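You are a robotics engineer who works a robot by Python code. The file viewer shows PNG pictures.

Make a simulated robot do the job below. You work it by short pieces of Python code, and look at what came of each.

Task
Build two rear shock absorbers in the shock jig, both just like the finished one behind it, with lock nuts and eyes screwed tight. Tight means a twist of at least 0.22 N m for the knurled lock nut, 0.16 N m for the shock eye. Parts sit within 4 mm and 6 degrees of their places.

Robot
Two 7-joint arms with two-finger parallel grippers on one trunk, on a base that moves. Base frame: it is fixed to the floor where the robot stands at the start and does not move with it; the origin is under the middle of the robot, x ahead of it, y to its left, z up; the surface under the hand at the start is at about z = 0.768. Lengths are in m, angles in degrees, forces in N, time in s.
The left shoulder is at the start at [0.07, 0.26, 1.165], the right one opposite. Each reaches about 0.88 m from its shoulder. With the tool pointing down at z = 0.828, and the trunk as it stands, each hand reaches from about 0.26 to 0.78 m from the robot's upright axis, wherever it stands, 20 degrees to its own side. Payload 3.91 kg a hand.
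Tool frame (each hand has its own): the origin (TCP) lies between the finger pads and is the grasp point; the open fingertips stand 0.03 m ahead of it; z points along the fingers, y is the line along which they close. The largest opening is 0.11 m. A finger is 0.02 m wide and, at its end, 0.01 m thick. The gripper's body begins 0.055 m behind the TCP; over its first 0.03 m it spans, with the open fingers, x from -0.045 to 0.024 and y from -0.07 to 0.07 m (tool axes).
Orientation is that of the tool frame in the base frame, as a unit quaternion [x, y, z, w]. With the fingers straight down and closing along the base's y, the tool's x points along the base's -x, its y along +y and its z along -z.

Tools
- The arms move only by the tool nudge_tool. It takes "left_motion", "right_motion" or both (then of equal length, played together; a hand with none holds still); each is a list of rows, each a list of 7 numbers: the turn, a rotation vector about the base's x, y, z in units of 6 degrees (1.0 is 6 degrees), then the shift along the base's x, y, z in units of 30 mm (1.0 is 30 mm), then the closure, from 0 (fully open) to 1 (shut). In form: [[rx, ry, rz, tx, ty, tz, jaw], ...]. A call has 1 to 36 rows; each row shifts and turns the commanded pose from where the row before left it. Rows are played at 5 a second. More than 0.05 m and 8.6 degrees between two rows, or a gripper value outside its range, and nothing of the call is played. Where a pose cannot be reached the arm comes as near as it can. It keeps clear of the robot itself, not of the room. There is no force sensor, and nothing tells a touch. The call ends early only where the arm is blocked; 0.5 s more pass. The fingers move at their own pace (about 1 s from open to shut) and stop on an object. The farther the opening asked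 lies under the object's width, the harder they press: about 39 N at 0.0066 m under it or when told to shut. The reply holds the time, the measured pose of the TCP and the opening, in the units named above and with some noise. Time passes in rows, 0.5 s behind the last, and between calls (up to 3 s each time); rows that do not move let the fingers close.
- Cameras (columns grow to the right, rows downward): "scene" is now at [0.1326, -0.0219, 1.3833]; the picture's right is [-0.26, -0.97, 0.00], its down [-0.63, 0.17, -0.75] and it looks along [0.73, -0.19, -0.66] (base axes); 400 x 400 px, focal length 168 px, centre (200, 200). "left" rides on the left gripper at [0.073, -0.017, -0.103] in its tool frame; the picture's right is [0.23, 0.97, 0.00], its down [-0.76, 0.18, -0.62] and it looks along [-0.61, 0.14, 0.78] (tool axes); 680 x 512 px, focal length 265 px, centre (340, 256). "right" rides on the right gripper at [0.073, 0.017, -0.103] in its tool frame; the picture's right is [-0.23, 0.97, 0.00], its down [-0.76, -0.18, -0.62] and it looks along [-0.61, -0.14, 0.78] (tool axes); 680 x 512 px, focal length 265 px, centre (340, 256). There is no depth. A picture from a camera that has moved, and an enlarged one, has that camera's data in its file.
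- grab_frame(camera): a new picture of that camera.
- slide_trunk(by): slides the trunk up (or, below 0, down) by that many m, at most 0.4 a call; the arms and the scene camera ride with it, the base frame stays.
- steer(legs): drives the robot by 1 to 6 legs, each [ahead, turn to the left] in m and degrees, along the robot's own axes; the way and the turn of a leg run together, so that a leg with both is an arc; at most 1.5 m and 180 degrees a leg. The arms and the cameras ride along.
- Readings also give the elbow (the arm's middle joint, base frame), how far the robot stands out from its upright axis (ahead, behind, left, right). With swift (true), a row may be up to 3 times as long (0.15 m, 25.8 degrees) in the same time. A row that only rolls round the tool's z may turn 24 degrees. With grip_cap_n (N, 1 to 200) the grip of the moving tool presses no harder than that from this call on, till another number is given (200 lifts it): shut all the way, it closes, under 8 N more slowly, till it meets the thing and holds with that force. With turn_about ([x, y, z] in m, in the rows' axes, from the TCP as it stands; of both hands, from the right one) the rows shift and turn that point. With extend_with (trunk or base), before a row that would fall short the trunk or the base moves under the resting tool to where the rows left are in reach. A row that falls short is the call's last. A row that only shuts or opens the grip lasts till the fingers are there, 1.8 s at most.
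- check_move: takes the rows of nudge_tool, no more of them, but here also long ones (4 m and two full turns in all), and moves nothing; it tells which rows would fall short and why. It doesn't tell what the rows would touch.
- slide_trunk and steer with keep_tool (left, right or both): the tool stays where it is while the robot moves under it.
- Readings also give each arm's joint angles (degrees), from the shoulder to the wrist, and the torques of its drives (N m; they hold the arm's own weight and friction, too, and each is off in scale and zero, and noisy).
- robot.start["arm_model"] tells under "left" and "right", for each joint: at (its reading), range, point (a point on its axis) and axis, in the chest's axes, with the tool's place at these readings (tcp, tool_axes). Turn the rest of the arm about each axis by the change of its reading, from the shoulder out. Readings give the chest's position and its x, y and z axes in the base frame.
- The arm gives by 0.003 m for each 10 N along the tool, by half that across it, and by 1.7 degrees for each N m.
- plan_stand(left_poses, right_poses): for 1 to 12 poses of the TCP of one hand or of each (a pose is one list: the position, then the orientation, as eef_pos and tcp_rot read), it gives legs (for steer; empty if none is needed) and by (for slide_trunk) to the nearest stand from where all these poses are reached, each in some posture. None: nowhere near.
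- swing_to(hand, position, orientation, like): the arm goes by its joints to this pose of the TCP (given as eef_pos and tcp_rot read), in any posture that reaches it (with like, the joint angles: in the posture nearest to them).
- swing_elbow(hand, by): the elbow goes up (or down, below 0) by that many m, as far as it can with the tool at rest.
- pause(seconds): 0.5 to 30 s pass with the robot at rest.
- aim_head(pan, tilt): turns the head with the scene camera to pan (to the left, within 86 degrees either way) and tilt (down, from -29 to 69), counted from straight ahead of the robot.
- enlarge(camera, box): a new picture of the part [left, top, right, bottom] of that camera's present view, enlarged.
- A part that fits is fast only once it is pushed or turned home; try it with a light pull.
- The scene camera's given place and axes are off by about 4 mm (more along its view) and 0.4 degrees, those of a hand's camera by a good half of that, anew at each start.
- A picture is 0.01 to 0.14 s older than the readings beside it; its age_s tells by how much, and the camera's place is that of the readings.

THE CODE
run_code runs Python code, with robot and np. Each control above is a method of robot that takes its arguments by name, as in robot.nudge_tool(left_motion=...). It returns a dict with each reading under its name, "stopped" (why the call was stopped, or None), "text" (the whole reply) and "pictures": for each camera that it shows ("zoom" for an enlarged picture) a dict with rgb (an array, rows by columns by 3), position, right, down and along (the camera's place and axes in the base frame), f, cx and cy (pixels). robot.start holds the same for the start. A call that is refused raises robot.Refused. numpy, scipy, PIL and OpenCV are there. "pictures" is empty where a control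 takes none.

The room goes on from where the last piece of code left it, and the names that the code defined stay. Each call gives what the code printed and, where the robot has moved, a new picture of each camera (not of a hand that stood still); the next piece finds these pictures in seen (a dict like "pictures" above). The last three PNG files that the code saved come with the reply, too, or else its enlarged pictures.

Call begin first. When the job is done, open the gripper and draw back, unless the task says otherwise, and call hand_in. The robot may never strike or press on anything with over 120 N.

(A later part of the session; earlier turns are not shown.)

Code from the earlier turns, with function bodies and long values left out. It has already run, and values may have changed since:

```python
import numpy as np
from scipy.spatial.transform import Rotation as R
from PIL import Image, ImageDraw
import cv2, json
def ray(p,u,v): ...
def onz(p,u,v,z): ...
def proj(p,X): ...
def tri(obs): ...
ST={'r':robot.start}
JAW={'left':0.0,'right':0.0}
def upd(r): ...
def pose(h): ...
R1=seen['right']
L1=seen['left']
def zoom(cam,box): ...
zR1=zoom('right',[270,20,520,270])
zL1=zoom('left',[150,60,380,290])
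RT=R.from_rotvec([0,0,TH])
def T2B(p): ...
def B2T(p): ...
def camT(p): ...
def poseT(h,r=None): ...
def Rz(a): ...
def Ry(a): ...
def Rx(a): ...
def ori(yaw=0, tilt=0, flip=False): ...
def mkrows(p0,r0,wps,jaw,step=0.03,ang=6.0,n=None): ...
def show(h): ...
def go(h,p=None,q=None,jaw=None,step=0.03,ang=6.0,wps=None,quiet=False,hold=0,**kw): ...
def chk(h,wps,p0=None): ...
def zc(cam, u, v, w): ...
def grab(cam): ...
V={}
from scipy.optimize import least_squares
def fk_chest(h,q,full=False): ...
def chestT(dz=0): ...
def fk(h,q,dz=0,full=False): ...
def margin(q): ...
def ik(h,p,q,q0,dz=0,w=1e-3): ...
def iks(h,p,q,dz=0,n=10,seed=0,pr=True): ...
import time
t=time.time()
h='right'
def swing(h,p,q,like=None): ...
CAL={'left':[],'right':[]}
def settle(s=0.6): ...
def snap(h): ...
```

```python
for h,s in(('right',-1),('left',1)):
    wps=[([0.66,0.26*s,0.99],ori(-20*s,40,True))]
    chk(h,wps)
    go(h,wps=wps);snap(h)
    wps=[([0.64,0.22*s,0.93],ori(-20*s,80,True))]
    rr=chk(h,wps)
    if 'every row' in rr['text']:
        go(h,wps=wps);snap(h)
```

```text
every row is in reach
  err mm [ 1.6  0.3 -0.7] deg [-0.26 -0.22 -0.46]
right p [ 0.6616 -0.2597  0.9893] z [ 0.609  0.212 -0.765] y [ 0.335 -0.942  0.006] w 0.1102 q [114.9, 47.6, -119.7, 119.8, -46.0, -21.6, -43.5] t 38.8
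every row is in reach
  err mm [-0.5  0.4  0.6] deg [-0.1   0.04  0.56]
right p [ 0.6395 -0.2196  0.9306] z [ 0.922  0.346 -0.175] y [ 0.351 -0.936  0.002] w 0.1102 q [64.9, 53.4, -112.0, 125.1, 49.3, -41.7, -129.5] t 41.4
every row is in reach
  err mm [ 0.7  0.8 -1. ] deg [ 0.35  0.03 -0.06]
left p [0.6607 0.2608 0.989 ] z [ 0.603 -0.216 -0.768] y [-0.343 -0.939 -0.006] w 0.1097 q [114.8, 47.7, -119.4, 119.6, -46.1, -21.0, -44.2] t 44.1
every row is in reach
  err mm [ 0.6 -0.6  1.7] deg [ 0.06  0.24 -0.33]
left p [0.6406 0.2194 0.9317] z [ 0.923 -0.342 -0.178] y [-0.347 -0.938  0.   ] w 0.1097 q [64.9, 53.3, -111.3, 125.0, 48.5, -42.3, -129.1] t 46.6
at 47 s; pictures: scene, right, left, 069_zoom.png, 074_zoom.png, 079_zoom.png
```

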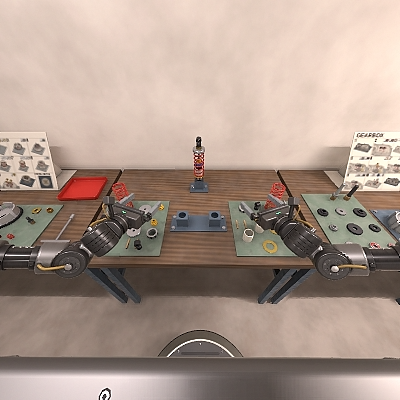

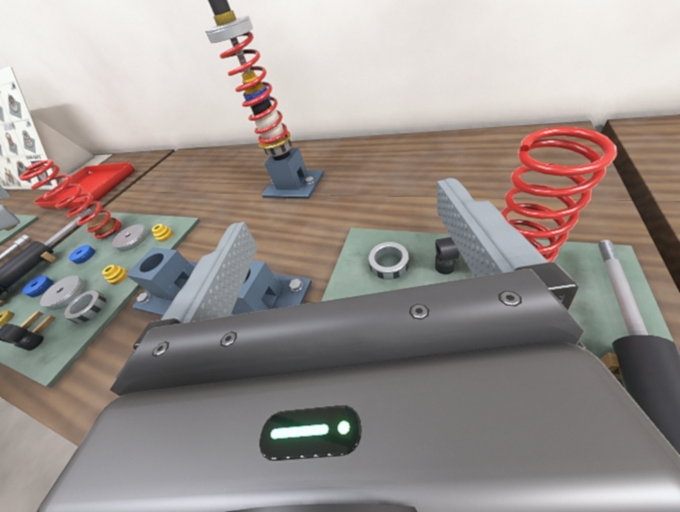

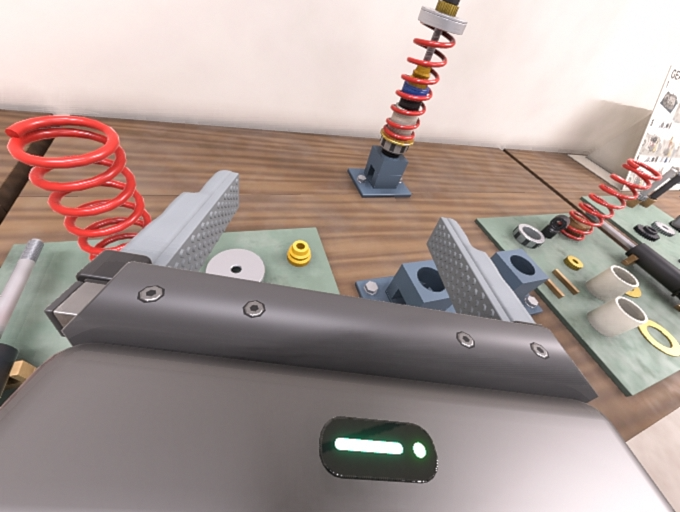

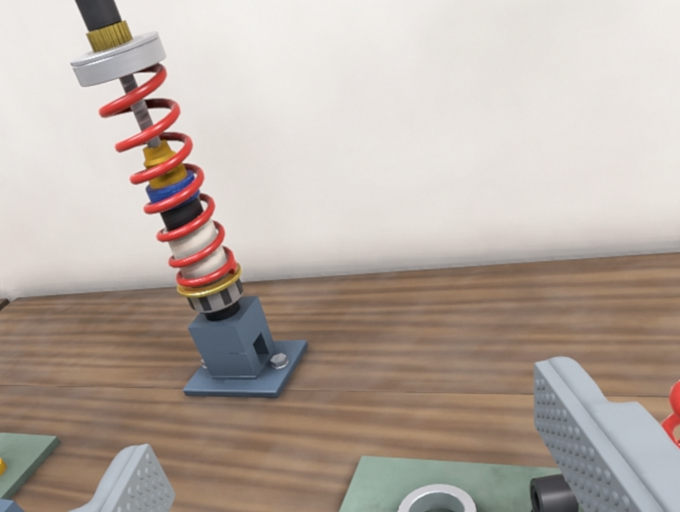

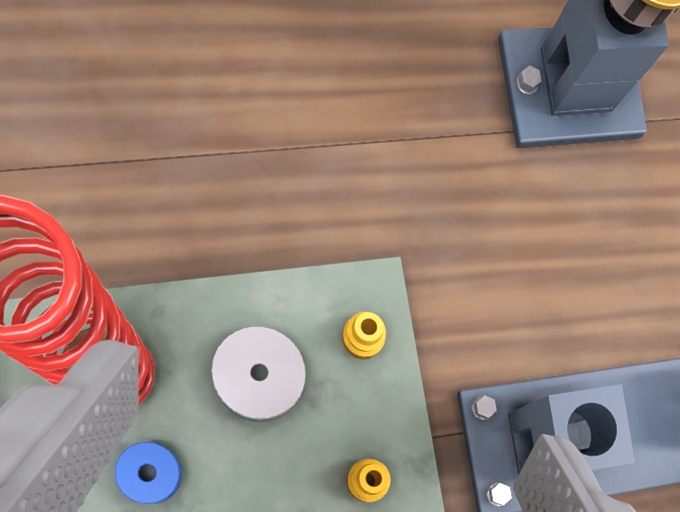

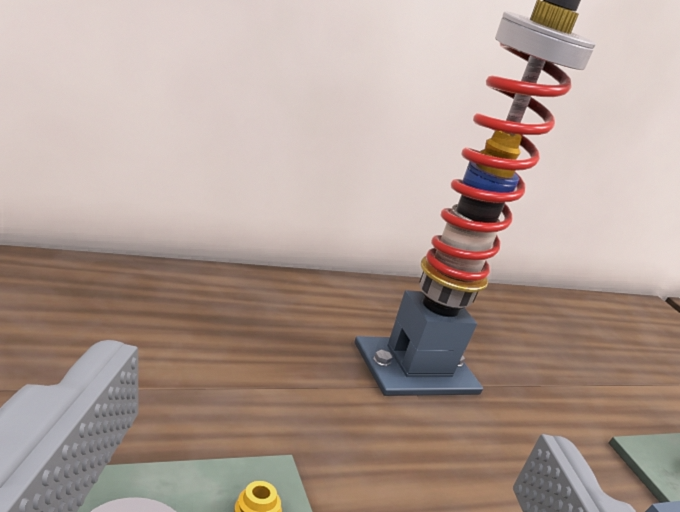

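```python
CORR={'left':np.zeros(6),'right':np.zeros(6)}  # in the camera's own axes: shift (m), turn (rad)
def fix(p,c):
    q=dict(p);M=np.stack([p['right'],p['down'],p['along']],1)
    U,_,Vt=np.linalg.svd(M);M=U@Vt
    q['position']=p['position']+M@c[:3];M2=M@R.from_rotvec(c[3:]).as_matrix()
    q['right'],q['down'],q['along']=M2.T;return q
def rect(p,z,x0,x1,y0,y1,res=0.0005):
    xs=np.arange(x1,x0,-res);ys=np.arange(y1,y0,-res)
    X,Y=np.meshgrid(xs,ys,indexing='ij');P=np.stack([X,Y,np.full_like(X,z)],-1)
    uv=proj(p,P).astype(np.float32)
    w=(P-p['position'])@p['along'];uv[w<=0]=-10
    return cv2.remap(p['rgb'],uv[...,0]-0.5,uv[...,1]-0.5,cv2.INTER_CUBIC,borderValue=(0,0,0))
def save(name,im): Image.fromarray(np.ascontiguousarray(im)).save(name)
ims=[rect(d['full'],0.768,0.49,0.84,-0.47,-0.02,0.001) for d in CAL['right'][:4]]
save('a.png',np.vstack([np.hstack(ims[:2]),np.hstack(ims[2:])]))
ims=[rect(d['full'],0.768,0.49,0.84,0.04,0.49,0.001) for d in CAL['left'][:4]]
save('b.png',np.vstack([np.hstack(ims[:2]),np.hstack(ims[2:])]))
```

```text
at 47 s; pictures: a.png, b.png
```

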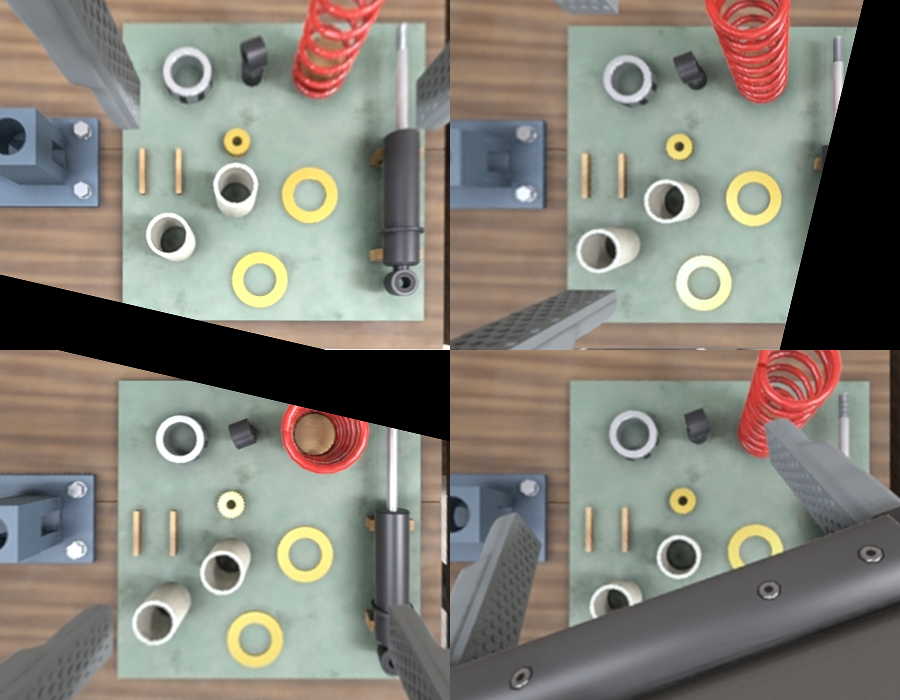

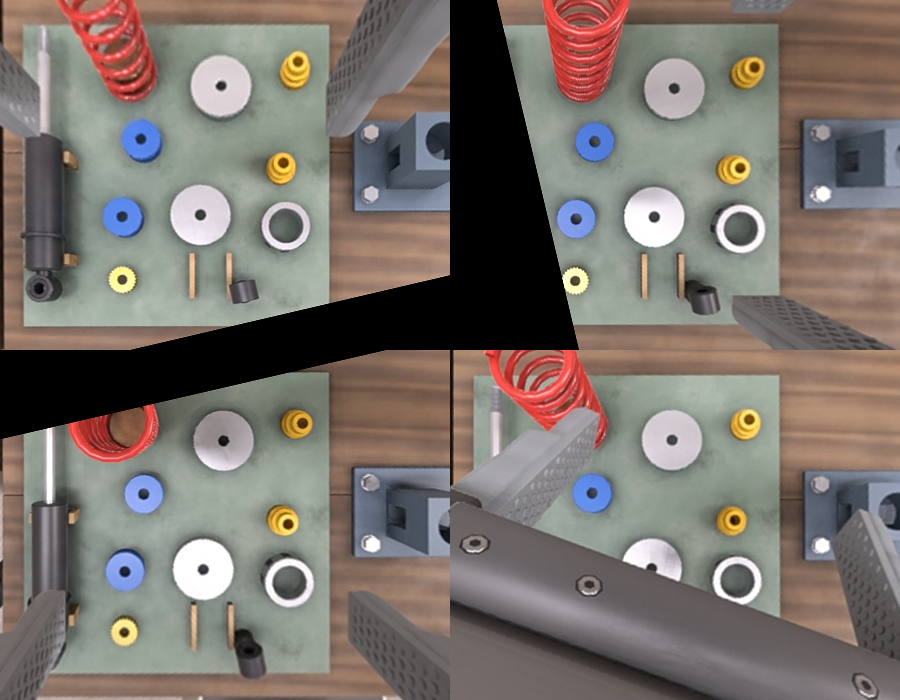

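```python
def matmask(im):
    f=im.astype(float);g=f[...,1]-f[...,0];b=f[...,1]-f[...,2]
    m=((g>10)&(b>2)&(f[...,1]>70)&(g<60)).astype(np.uint8)
    m=cv2.morphologyEx(m,cv2.MORPH_CLOSE,np.ones((3,3),np.uint8))
    return cv2.erode(m,np.ones((13,13),np.uint8))
def hp(im,m):
    g=im.astype(np.float32).mean(2);m=m.astype(np.float32)
    a=cv2.GaussianBlur(g*m,(0,0),2)/(cv2.GaussianBlur(m,(0,0),2)+1e-6)
    b=cv2.GaussianBlur(g*m,(0,0),12)/(cv2.GaussianBlur(m,(0,0),12)+1e-6)
    return (a-b)*m
def matches(pics,z,box,S=20,H=28,res=0.0005):
    ims=[rect(p,z,*box,res) for p in pics];ms=[matmask(i) for i in ims];gs=[hp(i,m) for i,m in zip(ims,ms)]
    out=[];cc=lambda a,b:cv2.matchTemplate(a.astype(np.float32),b.astype(np.float32),cv2.TM_CCORR)
    for i in range(len(pics)):
      for j in range(i+1,len(pics)):
        for r0 in range(H+S,gs[0].shape[0]-H-S,30):
          for c0 in range(H+S,gs[0].shape[1]-H-S,30):
            tm=ms[i][r0-H:r0+H+1,c0-H:c0+H+1]
            if tm.mean()<0.6 or ms[j][r0-H:r0+H+1,c0-H:c0+H+1].mean()<0.6: continue
            t=gs[i][r0-H:r0+H+1,c0-H:c0+H+1];sl=(slice(r0-H-S,r0+H+S+1),slice(c0-H-S,c0+H+S+1))
            w=gs[j][sl];wm=ms[j][sl]
            n=cc(w,t)/np.sqrt(np.maximum(cc(w*w,tm)*cc(wm,t*t),1e-6))
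            a,b=np.unravel_index(n.argmax(),n.shape)
            if n[a,b]<0.8 or a in(0,2*S) or b in(0,2*S): continue
            da=0.5*(n[a-1,b]-n[a+1,b])/(n[a-1,b]-2*n[a,b]+n[a+1,b]);db=0.5*(n[a,b-1]-n[a,b+1])/(n[a,b-1]-2*n[a,b]+n[a,b+1])
            P=np.array([box[1]-r0*res,box[3]-c0*res,z]);Q=P-[(a+da-S)*res,(b+db-S)*res,0]
            out.append((i,j,*proj(pics[i],P),*proj(pics[j],Q)))
    return np.array(out)
def onzv(p,uv,z):
    d=p['along']+np.outer((uv[:,0]-p['cx'])/p['f'],p['right'])+np.outer((uv[:,1]-p['cy'])/p['f'],p['down'])
    return p['position']+d*((z-p['position'][2])/d[:,2])[:,None]
BOX={'right':(0.50,0.83,-0.46,-0.13),'left':(0.50,0.83,0.15,0.48)}
RAW={'right':[d[k] for d in CAL['right'][:4] for k in('full',)]+[camT(R1),V['R2']],'left':[d[k] for d in CAL['left'][:4] for k in('full',)]+[camT(L1),V['L2']]}
MT={}
for h in('right','left'):
    x=np.r_[np.zeros(6),0.768]
    for it in range(3):
        m=matches([fix(p,x[:6]) for p in RAW[h]],x[6],BOX[h],S=20 if it==0 else 6)
        def f(x):
            ps=[fix(p,x[:6]) for p in RAW[h]];o=[]
            for i in range(len(ps)):
                for j in range(i+1,len(ps)):
                    k=m[(m[:,0]==i)&(m[:,1]==j)]
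                    if len(k): o.append((onzv(ps[i],k[:,2:4],x[6])-onzv(ps[j],k[:,4:6],x[6]))[:,:2].ravel()*1000)
            return np.r_[np.concatenate(o),x[:3]/0.003,x[3:6]/0.005]
        s=least_squares(f,x,loss='soft_l1',f_scale=0.3,x_scale=0.001);x=s.x
        print(h,len(m),(x[:3]*1000).round(2),np.degrees(x[3:6]).round(3),x[6].round(4),'med',np.median(np.abs(s.fun)).round(3))
    CORR[h]=x[:6];MT[h]=m
```

```text
right 1064 [-2.42  0.32 -2.32] [ 0.35   0.589 -0.11 ] 0.7722 med 0.518
right 1087 [-2.39  0.39 -2.16] [ 0.371  0.593 -0.109] 0.7721 med 0.494
right 1085 [-2.42  0.36 -2.12] [ 0.372  0.595 -0.105] 0.772 med 0.483
left 17 [1.03 0.34 0.22] [-0.011 -0.126 -0.335] 0.77 med 0.492
left 15 [1.44 0.33 0.22] [-0.029 -0.16  -0.478] 0.7709 med 0.444
left 13 [1.5  0.38 0.24] [-0.059 -0.138 -0.57 ] 0.7732 med 0.33
at 47 s; pictures: none, as the robot has not moved
```

```python
im=rect(RAW['left'][0],0.77,*BOX['left']);print(im[300:310,300:310].mean((0,1)),im[600:610,300:310].mean((0,1)),im[100:110,480:490].mean((0,1)))
im=rect(RAW['right'][0],0.77,*BOX['right']);print(im[300:310,400:410].mean((0,1)),im[600:610,100:110].mean((0,1)))
def pairres(h,x):
    m=MT[h];ps=[fix(p,x[:6]) for p in RAW[h]]
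    for i in range(len(ps)):
        for j in range(i+1,len(ps)):
            k=m[(m[:,0]==i)&(m[:,1]==j)]
            if len(k):
                e=(onzv(ps[i],k[:,2:4],x[6])-onzv(ps[j],k[:,4:6],x[6]))[:,:2]*1000
                print(i,j,len(k),np.median(e,0).round(2),(1.48*np.median(np.abs(e-np.median(e,0)),0)).round(2))
pairres('right',np.r_[CORR['right'],0.772])
for h in ('right','left'):
  for d in CAL[h]:
    p=d['full'];print(h,d['q'].inv().apply(p['position']-d['p']).round(4),d['q'].inv().apply(p['along']).round(4),d['q'].inv().apply(p['right']).round(4))
```

```text
[135.88 148.73 137.27] [168.99 179.91 168.7 ] [144.3  156.54 143.25]
[173.86 190.14 178.95] [69.28 76.62 72.52]
0 1 81 [0.49 0.22] [0.45 0.35]
0 2 65 [ 0.32 -0.37] [0.39 0.52]
0 3 38 [ 0.38 -0.1 ] [0.46 1.13]
0 4 133 [0.46 0.18] [0.62 0.83]
0 5 110 [ 0.48 -0.18] [0.45 0.43]
1 2 68 [-0.08 -0.61] [0.46 0.5 ]
1 3 51 [-0.47 -0.45] [0.64 0.87]
1 4 87 [-0.17 -0.02] [1.04 0.81]
1 5 89 [-0.04 -0.28] [0.49 0.53]
2 3 44 [-0.43  0.34] [0.66 0.63]
2 4 70 [0.44 0.71] [0.48 0.77]
2 5 61 [0.05 0.01] [0.48 0.59]
3 4 37 [-0.41 -0.06] [0.84 0.9 ]
3 5 43 [ 0.06 -0.19] [0.61 0.69]
4 5 108 [ 0.19 -0.44] [0.62 0.63]
right [ 0.0748  0.0177 -0.1031] [-0.6079 -0.1444  0.7807] [-0.2274  0.9738  0.0032]
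right [ 0.0727  0.0173 -0.1035] [-0.6039 -0.1397  0.7848] [-0.2259  0.9741 -0.0005]
right [ 0.073   0.0152 -0.103 ] [-0.6072 -0.1427  0.7817] [-0.2271  0.9739  0.0014]
right [ 0.0729  0.0152 -0.1036] [-0.6069 -0.1415  0.7821] [-0.2267  0.974   0.0003]
right [ 0.0726  0.0167 -0.104 ] [-0.6082 -0.1413  0.7811] [-0.2276  0.9738 -0.0011]
left [ 0.074  -0.0158 -0.1028] [-0.6069  0.141   0.7822] [0.2271 0.9738 0.0006]
left [ 0.0719 -0.0159 -0.1026] [-0.6066  0.1406  0.7825] [0.2282 0.9736 0.0018]
left [ 0.0739 -0.0171 -0.1039] [-0.6058  0.1408  0.783 ] [ 0.2248  0.9745 -0.0012]
left [ 0.0734 -0.0185 -0.1035] [-0.6077  0.1432  0.7812] [ 0.2279  0.9737 -0.0011]
left [ 0.0719 -0.0173 -0.1035] [-0.6057  0.1397  0.7833] [0.229  0.9735 0.0033]
at 47 s; pictures: none, as the robot has not moved
```

```python
def matmask(im):
    f=cv2.GaussianBlur(im,(0,0),1.0).astype(float);g=f[...,1]-f[...,0];b=f[...,1]-f[...,2]
    m=((g>7)&(b>2)&(f[...,1]>70)&(g<60)).astype(np.uint8)
    m=cv2.morphologyEx(m,cv2.MORPH_CLOSE,np.ones((3,3),np.uint8))
    return cv2.erode(m,np.ones((13,13),np.uint8))
def nominal(d,h):
    p=dict(d['full']);s=1 if h=='right' else -1
    p['position']=d['p']+d['q'].apply([0.073,0.017*s,-0.103])
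    al=np.array([-0.607,-0.141*s,0.782]);ri=np.array([-0.2272*s,0.9738,0])
    p['along']=d['q'].apply(al);p['right']=d['q'].apply(ri);p['down']=np.cross(p['along'],p['right']);return p
def solvecal(h,raw,its=2):
    x=np.r_[np.zeros(6),0.770]
    for it in range(its):
        m=matches([fix(p,x[:6]) for p in raw],x[6],BOX[h],S=20 if it==0 else 8)
        def f(x,pr=False):
            ps=[fix(p,x[:6]) for p in raw];o=[]
            for i in range(len(ps)):
                for j in range(i+1,len(ps)):
                    k=m[(m[:,0]==i)&(m[:,1]==j)]
                    if len(k):
                        e=(onzv(ps[i],k[:,2:4],x[6])-onzv(ps[j],k[:,4:6],x[6]))[:,:2]*1000;o.append(e.ravel())
                        if pr: print('   ',i,j,len(k),np.median(e,0).round(2),(1.48*np.median(np.abs(e-np.median(e,0)),0)).round(2))
            return np.r_[np.concatenate(o),x[:3]/0.001,x[3:6]/0.002]
        s=least_squares(f,x,loss='soft_l1',f_scale=0.3,x_scale=0.001);x=s.x
    print(h,len(m),(x[:3]*1000).round(2),np.degrees(x[3:6]).round(3),x[6].round(4),'med',np.median(np.abs(s.fun)).round(3));f(x,True)
    return x
for h in('right','left'):
    solvecal(h,[d['full'] for d in CAL[h][:4]])
    solvecal(h,[nominal(d,h) for d in CAL[h][:4]])
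for i in range(3):
    r=robot.grab_frame(camera='right');p=r['pictures']['right'];print(p['position'],p['along'],r.get('right_eef_pos'),r.keys() if i==0 else '')
```

```text
right 406 [0.02 0.02 0.3 ] [ 0.286  0.257 -0.306] 0.7763 med 0.375
    0 1 95 [-0.14  0.03] [0.4  0.37]
    0 2 64 [-0.07  0.01] [0.4  0.38]
    0 3 48 [ 0.32 -0.07] [0.71 0.87]
    1 2 80 [-0.1  -0.04] [0.39 0.64]
    1 3 60 [-0.1  -0.23] [0.5  0.94]
    2 3 59 [-0.22 -0.02] [0.66 0.89]
right 475 [-0.1  -0.07 -7.93] [ 0.349 -0.013 -0.055] 0.7659 med 0.402
    0 1 105 [-0.16  0.19] [0.43 0.46]
    0 2 86 [0.   0.14] [0.52 0.46]
    0 3 57 [ 0.33 -0.11] [0.64 0.76]
    1 2 86 [ 0.19 -0.02] [0.52 0.57]
    1 3 74 [ 0.07 -0.34] [0.53 0.81]
    2 3 67 [-0.12 -0.06] [0.43 0.7 ]
left 135 [ 1.32 -1.13  1.1 ] [ 0.002 -0.285  0.038] 0.7627 med 0.539
    0 1 31 [0.18 0.82] [0.86 0.43]
    0 2 20 [-0.54  0.86] [0.55 0.84]
    0 3 23 [ 0.04 -0.05] [0.45 0.65]
    1 2 40 [-0.57 -0.17] [0.49 0.41]
    1 3 14 [-0.23 -0.46] [0.37 0.65]
    2 3 7 [ 0.38 -0.4 ] [0.69 0.51]
left 120 [-1.64  0.07  5.7 ] [ 0.031 -0.007  0.832] 0.7737 med 0.435
    0 1 28 [-0.04 -0.63] [0.71 0.69]
    0 2 17 [ 0.11 -0.11] [0.91 0.88]
    0 3 23 [ 0.18 -0.17] [0.31 0.45]
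    1 2 31 [0.29 0.26] [0.51 0.56]
    1 3 14 [-0.01  0.99] [0.32 0.42]
    2 3 7 [-0.53  1.09] [0.79 0.6 ]
[ 0.4662 -0.4109  1.02  ] [ 0.6509  0.1949 -0.7337] None dict_keys(['stopped', 'text', 'taken', 'pictures'])
[ 0.4662 -0.4109  1.02  ] [ 0.6509  0.1949 -0.7337] None 
[ 0.4662 -0.4109  1.02  ] [ 0.6509  0.1949 -0.7337] None
at 47 s; pictures: none, as the robot has not moved
```

```python
V['refR1']=zc('right',245,60,160);V['refR2']=zc('right',280,145,160);V['refL1']=zc('left',430,55,160);V['refL2']=zc('left',395,140,160)
save('a.png',np.vstack([np.hstack([V['refR1']['rgb'],V['refL1']['rgb']]),np.hstack([V['refR2']['rgb'],V['refL2']['rgb']])]))
```

```text
at 47 s; pictures: a.png
```

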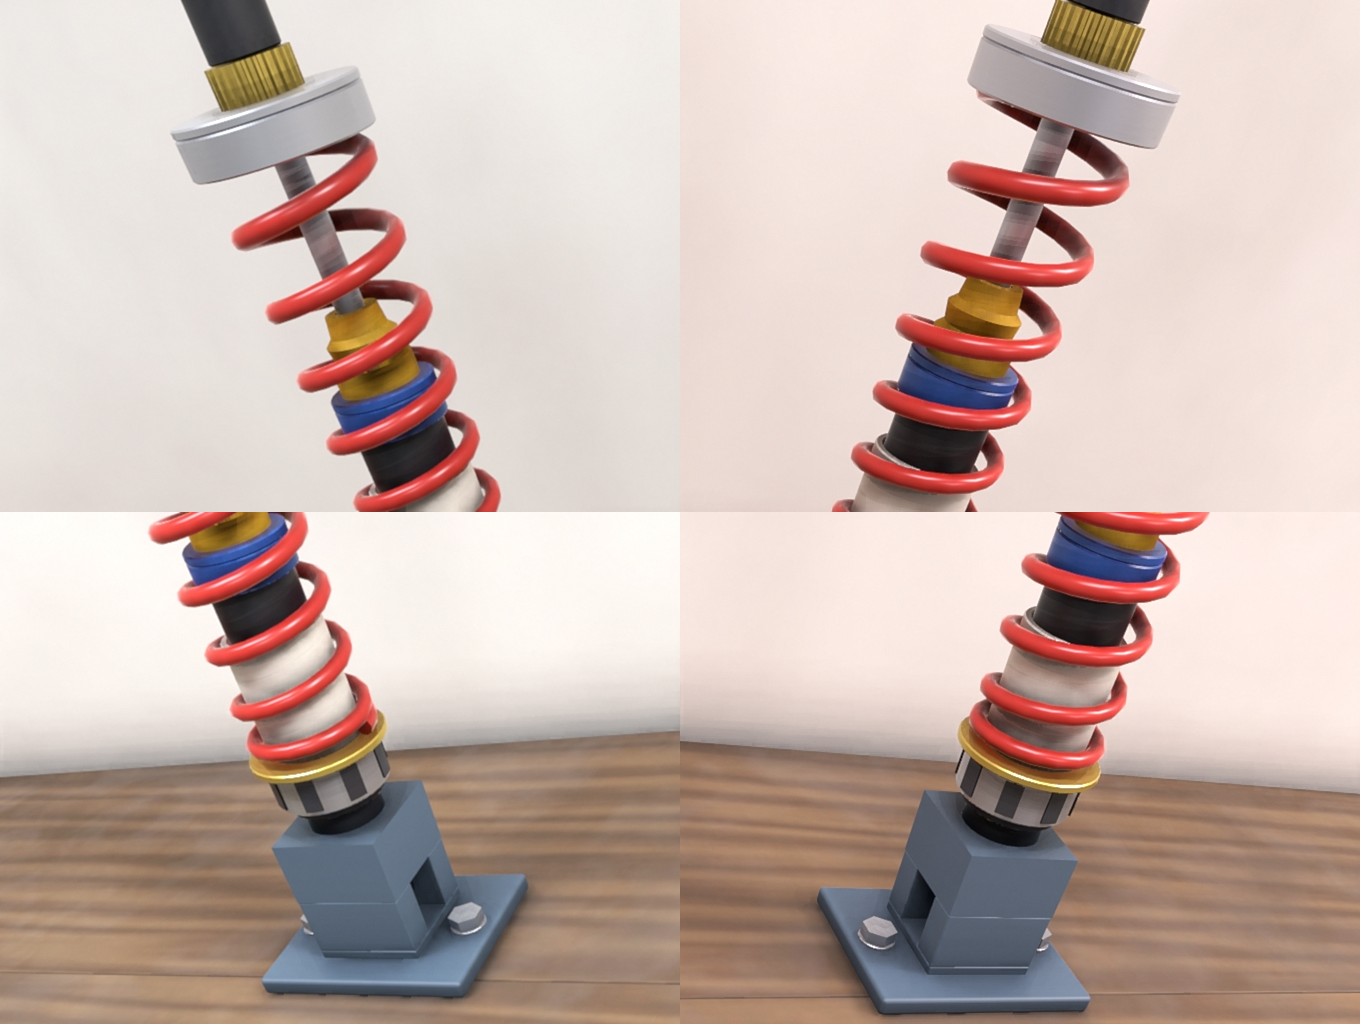

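```python
from scipy.ndimage import map_coordinates
def circ(C,r,n=72,ax=None,a0=0,a1=360):
    t=np.radians(np.linspace(a0,a1,n,endpoint=False))
    if ax is None: e1,e2=np.array([1.,0,0]),np.array([0,1.,0])
    else:
        ax=np.array(ax,float);ax/=np.linalg.norm(ax);e1=np.cross([0,1.,0],ax) if abs(ax[1])<0.9 else np.cross([0,0,1.],ax);e1/=np.linalg.norm(e1);e2=np.cross(ax,e1)
    return np.array(C)+r*(np.outer(np.cos(t),e1)+np.outer(np.sin(t),e2))
def smooth(p):
    if '_s' not in p: p['_s']=cv2.GaussianBlur(p['rgb'].astype(np.float32),(0,0),0.8)
    return p['_s']
def samp(p,uv):
    s=smooth(p);sh=uv.shape[:-1];u=(uv.reshape(-1,2)-0.5)
    return np.stack([map_coordinates(s[...,c],[u[:,1],u[:,0]],order=1,mode='nearest') for c in range(3)],-1).reshape(*sh,3)
def normals(uv):
    t=np.roll(uv,-1,0)-np.roll(uv,1,0);n=np.stack([t[:,1],-t[:,0]],1);return n/np.linalg.norm(n,axis=1,keepdims=True)
FING={'right':[(0,512),(0,420),(110,375),(135,320),(160,308),(195,255),(230,215),(252,218),(264,245),(240,305),(470,272),(430,215),(432,176),(458,172),(500,200),(545,258),(585,280),(590,345),(680,440),(680,512)],
      'left':[(0,512),(0,385),(45,310),(85,250),(125,245),(175,190),(222,165),(244,170),(245,210),(210,268),(440,300),(420,240),(440,212),(462,218),(530,315),(555,320),(600,390),(680,470),(680,512)]}
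FM={h:cv2.fillPoly(np.zeros((512,680),np.uint8),[np.array(FING[h],np.int32)],1) for h in FING}
def visible(p,uv,h=None):
    H,W=p['rgb'].shape[:2];ok=(uv[:,0]>3)&(uv[:,0]<W-3)&(uv[:,1]>3)&(uv[:,1]<H-3)
    if h in FM:
        k=265.1/p['f'];u=np.clip(((uv[:,0]-p['cx'])*k+340).astype(int),0,679);v=np.clip(((uv[:,1]-p['cy'])*k+256).astype(int),0,511)
        ok&=FM[h][v,u]==0
    return ok
def coarse(p,uvs,S,h=None,cap=12):
    uv=np.vstack(uvs);n=np.vstack([normals(u) for u in uvs]);ok=visible(p,uv,h);uv,n=uv[ok],n[ok]
    g=np.arange(-S,S+.1,max(0.5,S/14));D=np.stack(np.meshgrid(g,g),-1).reshape(-1,1,2)
    sc=np.linalg.norm(samp(p,uv+D+0.7*n)-samp(p,uv+D-0.7*n),axis=-1)
    sc=np.sqrt(sc).mean(1);return D[sc.argmax(),0]
def edges(p,uv,S,h=None,thr=4,nrm=None):
    n=normals(uv) if nrm is None else nrm;s=np.arange(-S-.5,S+.51,0.25)
    I=samp(p,uv[:,None]+n[:,None]*s[None,:,None]);g=np.linalg.norm(I[:,4:]-I[:,:-4],axis=-1);s=s[2:-2]
    k=g.argmax(1);ok=(k>0)&(k<len(s)-1)&(g.max(1)>thr)&visible(p,uv,h)
    out=[]
    for i in np.where(ok)[0]:
        a=max(0,k[i]-4);b=k[i]+5;w=np.maximum(g[i,a:b]-0.6*g[i,k[i]],0);out.append(uv[i]+n[i]*(w@s[a:b])/w.sum())
    return np.array(out).reshape(-1,2)
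def cres(p,pts,C,r,ax=None):
    # pixel distance of edge points from the projected circle
    ax=np.array([0,0,1.]) if ax is None else np.array(ax)/np.linalg.norm(ax)
    def rad(uv):
        d=p['along']+np.outer((uv[:,0]-p['cx'])/p['f'],p['right'])+np.outer((uv[:,1]-p['cy'])/p['f'],p['down'])
        X=p['position']+d*(((C-p['position'])@ax)/(d@ax))[:,None];return np.linalg.norm(X-C,axis=1)
    r0=rad(pts);gx=rad(pts+[.1,0])-r0;gy=rad(pts+[0,.1])-r0
    return (r0-r)/np.maximum(np.hypot(gx,gy)*10,1e-9)
def overlay(p,curves,col=(255,0,255),pts=None,sc=1):
    im=np.ascontiguousarray(cv2.resize(p['rgb'],None,fx=sc,fy=sc,interpolation=cv2.INTER_CUBIC)).copy()
    for c in curves:
        for u in proj(p,c).reshape(-1,2): cv2.circle(im,tuple(int(round(x)) for x in np.clip((u*sc-0.5)*16,-1e6,1e6)),10,col,-1,cv2.LINE_AA,4)
    if pts is not None:
        for u in pts: cv2.circle(im,tuple(int(round(x)) for x in (u*sc-0.5)*16),10,(0,255,255),-1,cv2.LINE_AA,4)
    return im
a=[d['z'] for d in CAL['left']]
for n,ob in dict(seat1=[(354,268),(277,248),(353,362)],seat2=[(284,443),(473,333),(451,137),(260,372)],bl1=[(478,296),(298,77),(233,339)],bl2=[(410,402),(435,165),(282,212),(147,473)],nut=[(523,178),(169,35),(224,421)],ring=[(210,208),(239,379),(466,405)],bump1=[(207,321),(327,398),(502,324),(374,479)],bump2=[(178,450),(458,445),(607,140),(369,327)]).items():
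    print(n,*tri([(a[i],*uv) for i,uv in enumerate(ob)]))
b=[d['z'] for d in CAL['right']]
save('a.png',np.vstack([np.hstack([b[0]['rgb'],b[1]['rgb']]),np.hstack([b[2]['rgb'],b[3]['rgb']])]))
```

```text
seat1 [0.6239 0.2887 0.7758] [array([-1.4,  0.2]), array([ 0.1, -0.7]), array([-0.6,  0.4])]
seat2 [0.7497 0.2684 0.7749] [array([-0.8, -0.4]), array([-0.1, -0.3]), array([-0.7,  1.2]), array([-0.6, -1.2])]
bl1 [0.6219 0.3649 0.7767] [array([-1. ,  0.2]), array([ 0.3, -1.5]), array([0.1, 0.5])]
bl2 [0.6972 0.3466 0.7767] [array([-0.8, -0.5]), array([ 0.7, -1.2]), array([-0.8,  1.8]), array([ 0.3, -1.5])]
nut [0.5606 0.3659 0.7724] [array([-1.8,  0.4]), array([-0.3, -1.3]), array([-0.5,  0.4])]
ring [0.6119 0.2056 0.776 ] [array([0. , 0.4]), array([-0.1, -1.1]), array([1. , 0.4])]
bump1 [0.6702 0.2092 0.7851] [array([-1.4, -0.5]), array([-0.1,  0.2]), array([-1.8,  0.7]), array([-0.3, -1.3])]
bump2 [0.7658 0.196  0.7859] [array([-1.6, -0.2]), array([-0.1,  0. ]), array([-2.4,  1.1]), array([-0.5, -1.2])]
at 47 s; pictures: a.png
```

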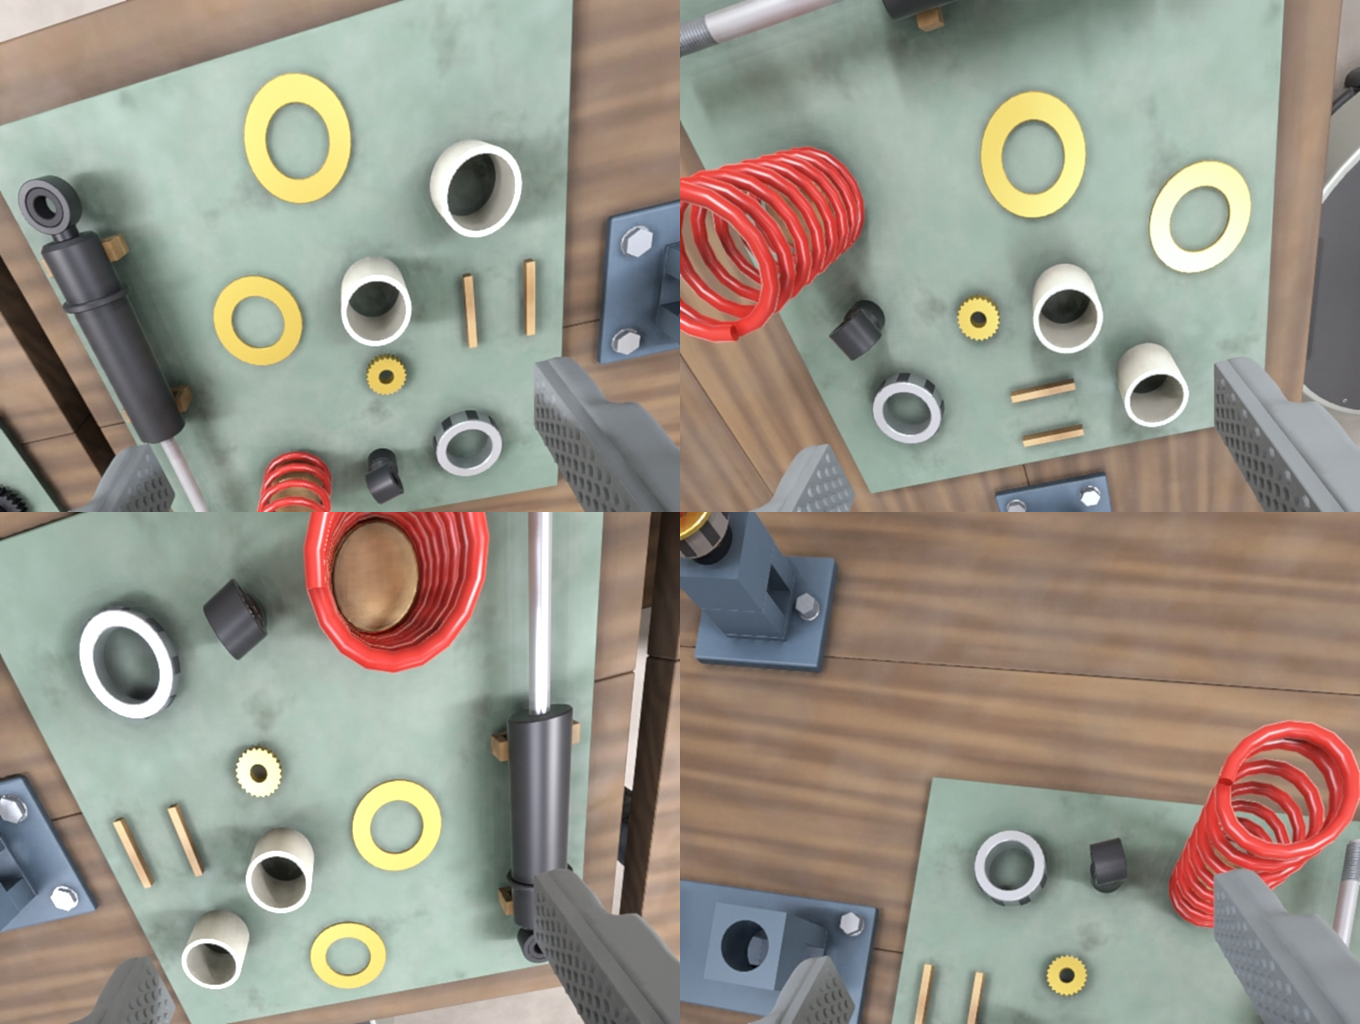

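```python
b=[d['z'] for d in CAL['right']]
OB={}
for n,ob in dict(w1=[(297,138),(520,217),(348,444)],w2=[(258,320),(353,154),(397,313)],sl1=[(481,193),(476,398),(212,447)],sl2=[(376,310),(388,318),(279,370)],ringR=[(469,447),(228,410),(126,150),(330,355)],nutR=[(386,377),(298,320),(258,260),(387,463)]).items():
    X,e=tri([(b[i],*uv) for i,uv in enumerate(ob)]);print(n,X,e);OB[n]=X
a=[d['z'] for d in CAL['left']]
for n,ob in dict(seat1=[(354,268),(277,248),(353,362)],seat2=[(284,443),(473,333),(451,137),(260,372)],bl1=[(478,296),(298,77),(233,339)],bl2=[(410,402),(435,165),(282,212),(147,473)],nutL=[(523,178),(169,35),(224,421)],ringL=[(210,208),(239,379),(466,405)],bump1=[(207,321),(327,398),(502,324),(374,479)],bump2=[(178,450),(458,445),(607,140),(369,327)]).items():
    OB[n]=tri([(a[i],*uv) for i,uv in enumerate(ob)])[0]
KIND={'w1':'w','w2':'w','sl1':'sl','sl2':'sl','ringR':'ring','ringL':'ring','nutR':'nut','nutL':'nut','seat1':'seat','seat2':'seat','bl1':'bl','bl2':'bl','bump1':'bump','bump2':'bump'}
RAD={'w':[.0165,.027],'sl':[.016,.019],'ring':[.0163,.0225],'nut':[.0045],'seat':[.0048,.029],'bl':[.0048,.018],'bump':[.005,.0085]}
VIEWS=[('right',d['z']) for d in CAL['right'][:4]]+[('right',camT(zR1)),('right',V['R2c'])]+[('left',d['z']) for d in CAL['left'][:4]]+[('left',camT(zL1)),('left',V['L2a']),('left',V['L2b'])]
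VIEWS+=[(h,CAL[h][4]['full']) for h in('right','left')]
def collect(views,S):
    obs=[]
    for vi,(h,p) in enumerate(views):
        for n,C in OB.items():
            if (C-p['position'])@p['along']<0.05: continue
            rs=RAD[KIND[n]];uvs=[proj(p,circ(C,r)) for r in rs]
            if visible(p,np.vstack(uvs),h).mean()<0.6: continue
            k=p['f']/np.linalg.norm(C-p['position'])/1000
            if k<1.0: continue
            d=coarse(p,uvs,S*k,h)
            for j,uv in enumerate(uvs):
                e=edges(p,uv+d,max(1.5,0.9*k),h)
                if len(e)>10: obs.append((vi,n,j,e))
    return obs
obs=collect(VIEWS,4)
ims=[overlay(VIEWS[vi][1],[],pts=np.vstack([o[3] for o in obs if o[0]==vi])) for vi in(0,2,6,7)]
save('a.png',np.vstack([np.hstack(ims[:2]),np.hstack(ims[2:])]));print(len(obs))
```

```text
w1 [ 0.5591 -0.2773  0.7794] [array([2.1, 1.1]), array([1.7, 0.2]), array([ 1.5, -0.6])]
w2 [ 0.6411 -0.3258  0.7776] [array([1.3, 0.4]), array([1. , 0.3]), array([ 1.4, -0.4])]
sl1 [ 0.597  -0.196   0.8154] [array([2.2, 0.3]), array([-0.6, -1.4]), array([0.5, 0.8])]
sl2 [ 0.6385 -0.2541  0.8178] [array([1.8, 0.9]), array([ 1.1, -0.3]), array([ 1.4, -0.5])]
ringR [ 0.752  -0.2085  0.789 ] [array([ 1.6, -1.6]), array([0.7, 1.1]), array([3.3, 2.6]), array([ 2.1, -3.8])]
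nutR [ 0.6898 -0.255   0.7884] [array([ 2.6, -0.5]), array([ 1.7, -0.4]), array([1.4, 1.4]), array([ 2.3, -2.6])]
126
at 47 s; pictures: a.png
```

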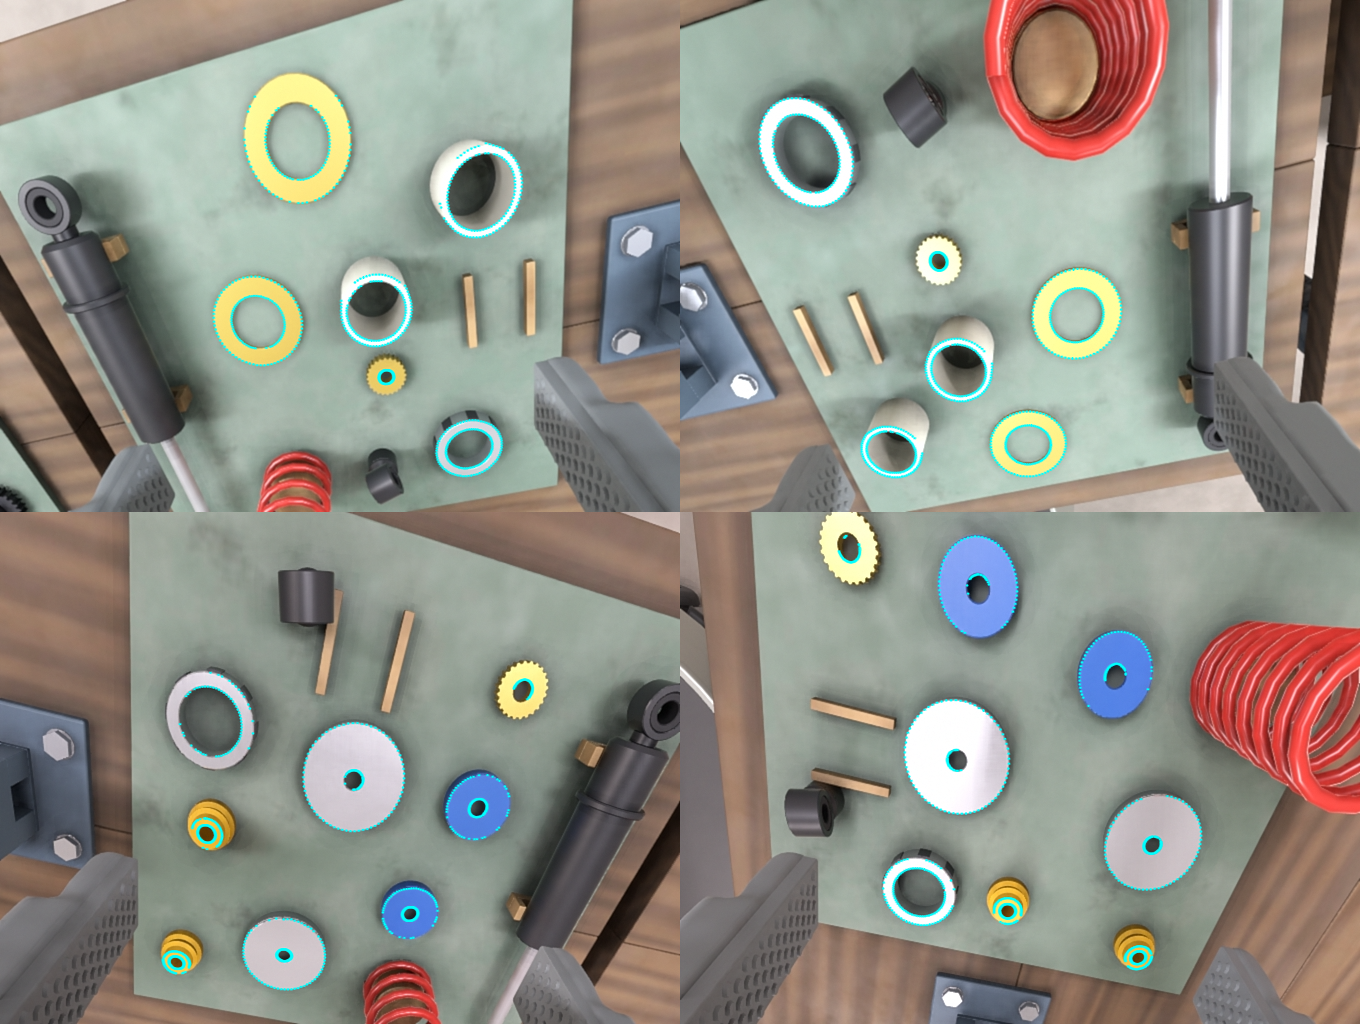

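```python
names=list(OB);kinds=list(RAD)
def bundle(views,obs,sp=0.0005,sr=0.1,pr=True):
    rk=[(k,j) for k in kinds for j in range(len(RAD[k]))]
    x0=np.r_[CORR['right'],CORR['left'],np.concatenate([OB[n][:2] for n in names]),[np.mean([OB[n][2] for n in names if KIND[n]==k]) for k in kinds],[RAD[k][j] for k,j in rk],np.zeros(6*len(views))]
    i1=12;i2=i1+2*len(names);i3=i2+len(kinds);i4=i3+len(rk)
    def f(x):
        ps=[fix(p,x[(0 if h=='right' else 6):][:6]+x[i4+6*vi:i4+6*vi+6]) for vi,(h,p) in enumerate(views)]
        o=[]
        for vi,n,j,e in obs:
            i=names.index(n);C=np.r_[x[i1+2*i:i1+2*i+2],x[i2+kinds.index(KIND[n])]]
            o.append(cres(ps[vi],e[::2],C,x[i3+rk.index((KIND[n],j))]))
        o=np.concatenate(o)/0.5
        o=np.sign(o)*np.sqrt(2*(np.sqrt(1+o*o)-1))*0.5
        return np.r_[o,(x[:12].reshape(2,6)/([.0025]*3+[np.radians(.25)]*3)).ravel(),(x[i4:].reshape(-1,6)/([sp]*3+[np.radians(sr)]*3)).ravel()]
    s=least_squares(f,x0,x_scale=0.001,max_nfev=25,diff_step=None);x=s.x
    cov=np.linalg.pinv(s.jac.T@s.jac);sd=np.sqrt(np.diag(cov))
    CORR['right']=x[:6].copy();CORR['left']=x[6:12].copy()
    for i,n in enumerate(names): OB[n]=np.r_[x[i1+2*i:i1+2*i+2],x[i2+kinds.index(KIND[n])]]
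    for i,(k,j) in enumerate(rk): RAD[k][j]=x[i3+i]
    if pr:
        for k,h in((0,'right'),(6,'left')): print(h,(x[k:k+3]*1000).round(2),np.degrees(x[k+3:k+6]).round(2),'sd',(sd[k:k+3]*1000).round(2),np.degrees(sd[k+3:k+6]).round(2))
        for n in names: print(n,OB[n],(np.array(RAD[KIND[n]])*2000).round(2))
        print((x[i4:].reshape(-1,6)*([1000]*3+[57.3]*3)).round(2));print('cost',s.cost,len(s.fun))
    return [fix(p,x[(0 if h=='right' else 6):][:6]+x[i4+6*vi:i4+6*vi+6]) for vi,(h,p) in enumerate(views)]
CORR['right']=np.zeros(6);CORR['left']=np.zeros(6)
t=time.time();ps=bundle(VIEWS,obs,pr=False)
obs=collect([(h,p) for (h,_),p in zip(VIEWS,ps)],1)
ps=bundle(VIEWS,obs);print(time.time()-t)
```

```text
right [ 0.48 -1.55 -3.25] [ 0.2   0.11 -0.07] sd [0.53 0.73 0.9 ] [0.09 0.12 0.16]
left [-0.64  0.98  2.91] [ 0.19  0.02 -0.  ] sd [0.49 0.62 0.87] [0.07 0.11 0.14]
w1 [ 0.5562 -0.2772  0.7694] [33.21 55.16]
w2 [ 0.6408 -0.3269  0.7694] [33.21 55.16]
sl1 [ 0.5939 -0.1931  0.8081] [32.23 38.67]
sl2 [ 0.638  -0.2528  0.8081] [32.23 38.67]
ringR [ 0.7556 -0.206   0.7819] [32.8  45.65]
nutR [ 0.6916 -0.2541  0.7755] [10.]
seat1 [0.6237 0.2884 0.7782] [10.69 57.77]
seat2 [0.7477 0.2688 0.7782] [10.69 57.77]
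bl1 [0.6219 0.3636 0.7789] [10.7  36.79]
bl2 [0.6963 0.3456 0.7789] [10.7  36.79]
nutL [0.5614 0.3646 0.7755] [10.]
ringL [0.6126 0.2068 0.7819] [32.8  45.65]
bump1 [0.6699 0.2103 0.7884] [10.47 18.14]
bump2 [0.7641 0.197  0.7884] [10.47 18.14]
[[ 0.12 -0.08 -0.37  0.06  0.02  0.02]
 [-0.25  0.36 -0.13 -0.07 -0.05 -0.03]
 [ 0.11 -0.47  0.28  0.06 -0.01  0.05]
 [ 0.07  0.27 -0.17 -0.05  0.02 -0.02]
 [ 0.09 -0.19 -0.2   0.06  0.06 -0.02]
 [-0.12  0.06  0.46 -0.03 -0.02 -0.02]
 [-0.12 -0.31  0.22  0.07  0.01 -0.05]
 [-0.17 -0.19 -0.71  0.06 -0.    0.07]
 [ 0.28  0.07  0.62 -0.06  0.01 -0.02]
 [ 0.05 -0.2  -0.06  0.04  0.    0.01]
 [-0.1   0.16  0.01 -0.03 -0.07  0.05]
 [ 0.03  0.36 -0.19 -0.02  0.03 -0.04]
 [ 0.01  0.16  0.22 -0.02  0.02 -0.02]
 [ 0.    0.    0.    0.    0.    0.  ]
 [ 0.    0.    0.    0.    0.    0.  ]]
cost 146.15068629366732 4475
92.48392415046692
at 47 s; pictures: none, as the robot has not moved
```

```python
def mount(h):
    s=1 if h=='right' else -1
    ri=np.array([-0.2274*s,0.9738,0]);ri/=np.linalg.norm(ri);el=np.radians(38.52)
    al=np.array([-0.9738*np.sin(el),-0.2274*s*np.sin(el),np.cos(el)]);al/=np.linalg.norm(al)
    return np.array([0.07303,0.01706*s,-0.103]),np.stack([ri,np.cross(al,ri),al],1)
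def tcp_from(p,h):
    t,M=mount(h);Mc=np.stack([p['right'],p['down'],p['along']],1);q=R.from_matrix(Mc@M.T)
    return p['position']-q.apply(t),q
def readT(h,r=None):
    r=r or ST['r'];return B2T(np.array(r[h+'_eef_pos'])),RT.inv()*R.from_quat(r[h+'_tcp_rot'])
def poseT(h): return tcp_from(grab(h),h)
for h in('right','left'):
    e=[];e2=[]
    for d in CAL[h]:
        P,q=tcp_from(d['full'],h);e.append(d['q'].inv().apply(P-d['p'])*1000);e2.append((d['q'].inv()*q).as_rotvec(degrees=True))
    print(h,np.mean(e,0),np.std(e,0),np.mean(e2,0),np.std(e2,0))
def nudge(h,dp=(0,0,0),rv=(0,0,0),jaw=None,n=None,hold=0,**kw):
    if jaw is not None: JAW[h]=jaw
    dp=np.array(dp,float);rv=np.array(rv,float)
    n=n or max(1,int(np.ceil(np.linalg.norm(dp)/0.02)),int(np.ceil(np.linalg.norm(rv)/6)))
    rows=[[float(x) for x in [*(T2B(rv)/n/6),*(T2B(dp)/n/.03),JAW[h]]]]*n+[[0,0,0,0,0,0,JAW[h]]]*hold
    return upd(robot.nudge_tool(**{h+'_motion':rows},**kw))
h='right';P0,q0=poseT(h);r0=readT(h)[0];c=np.zeros(3)
for d in [(0,0,.03),(-.03,0,0),(.002,0,0),(0,.002,0),(0,-.001,0),(0,0,-.001),(-.001,0,0),(0,0,.02)]:
    nudge(h,d);c+=d;P,q=poseT(h);a=(P-P0-c)*1000;rd=(readT(h)[0]-P)*1000
    settle();P,q=poseT(h)
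    print(d,'cam',a.round(2),'settled',((P-P0-c)*1000).round(2),(q*q0.inv()).as_rotvec(degrees=True).round(2),'read-cam',rd.round(2))
```

```text
right [ 0.1207 -0.6774 -0.5036] [0.7589 1.0684 0.381 ] [ 0.0428 -0.019  -0.0258] [0.1003 0.1181 0.0346]
left [-0.0439  0.0783 -0.2792] [0.9129 0.9379 0.4957] [ 0.0399 -0.0047 -0.0009] [0.1074 0.0575 0.0822]
(0, 0, 0.03) cam [0.33 1.89 1.31] settled [0.32 1.99 1.26] [ 0.05 -0.09 -0.01] read-cam [ 0.16 -2.14 -1.42]
(-0.03, 0, 0) cam [ 0.06 -0.69  0.41] settled [ 0.43 -0.6   0.37] [ 0.04 -0.03 -0.12] read-cam [ 2.16 -0.39  0.38]
(0.002, 0, 0) cam [1.42 0.01 0.41] settled [1.41 0.02 0.41] [-0.04  0.04 -0.07] read-cam [ 0.82 -0.51  0.07]
(0, 0.002, 0) cam [ 0.36 -2.08 -0.18] settled [ 0.36 -2.1  -0.29] [0.01 0.   0.  ] read-cam [ 3.07 -0.19  1.07]
(0, -0.001, 0) cam [ 0.37 -1.08 -0.18] settled [ 0.37 -1.09 -0.18] [ 0.01 -0.01  0.  ] read-cam [ 3.05 -0.18  1.07]
(0, 0, -0.001) cam [ 1.72 -0.54 -0.61] settled [ 1.85 -0.67 -0.64] [-0.02 -0.05  0.05] read-cam [-0.11 -0.2   1.  ]
(-0.001, 0, 0) cam [ 0.89 -0.12  0.35] settled [ 0.89 -0.1   0.26] [ 0.05 -0.01  0.03] read-cam [ 1.47 -1.22  0.14]
(0, 0, 0.02) cam [ 0.9  -0.02 -0.45] settled [ 0.95  0.09 -0.77] [ 0.03 -0.   -0.04] read-cam [ 1.77 -1.33  0.23]
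at 57 s; pictures: scene, right
```

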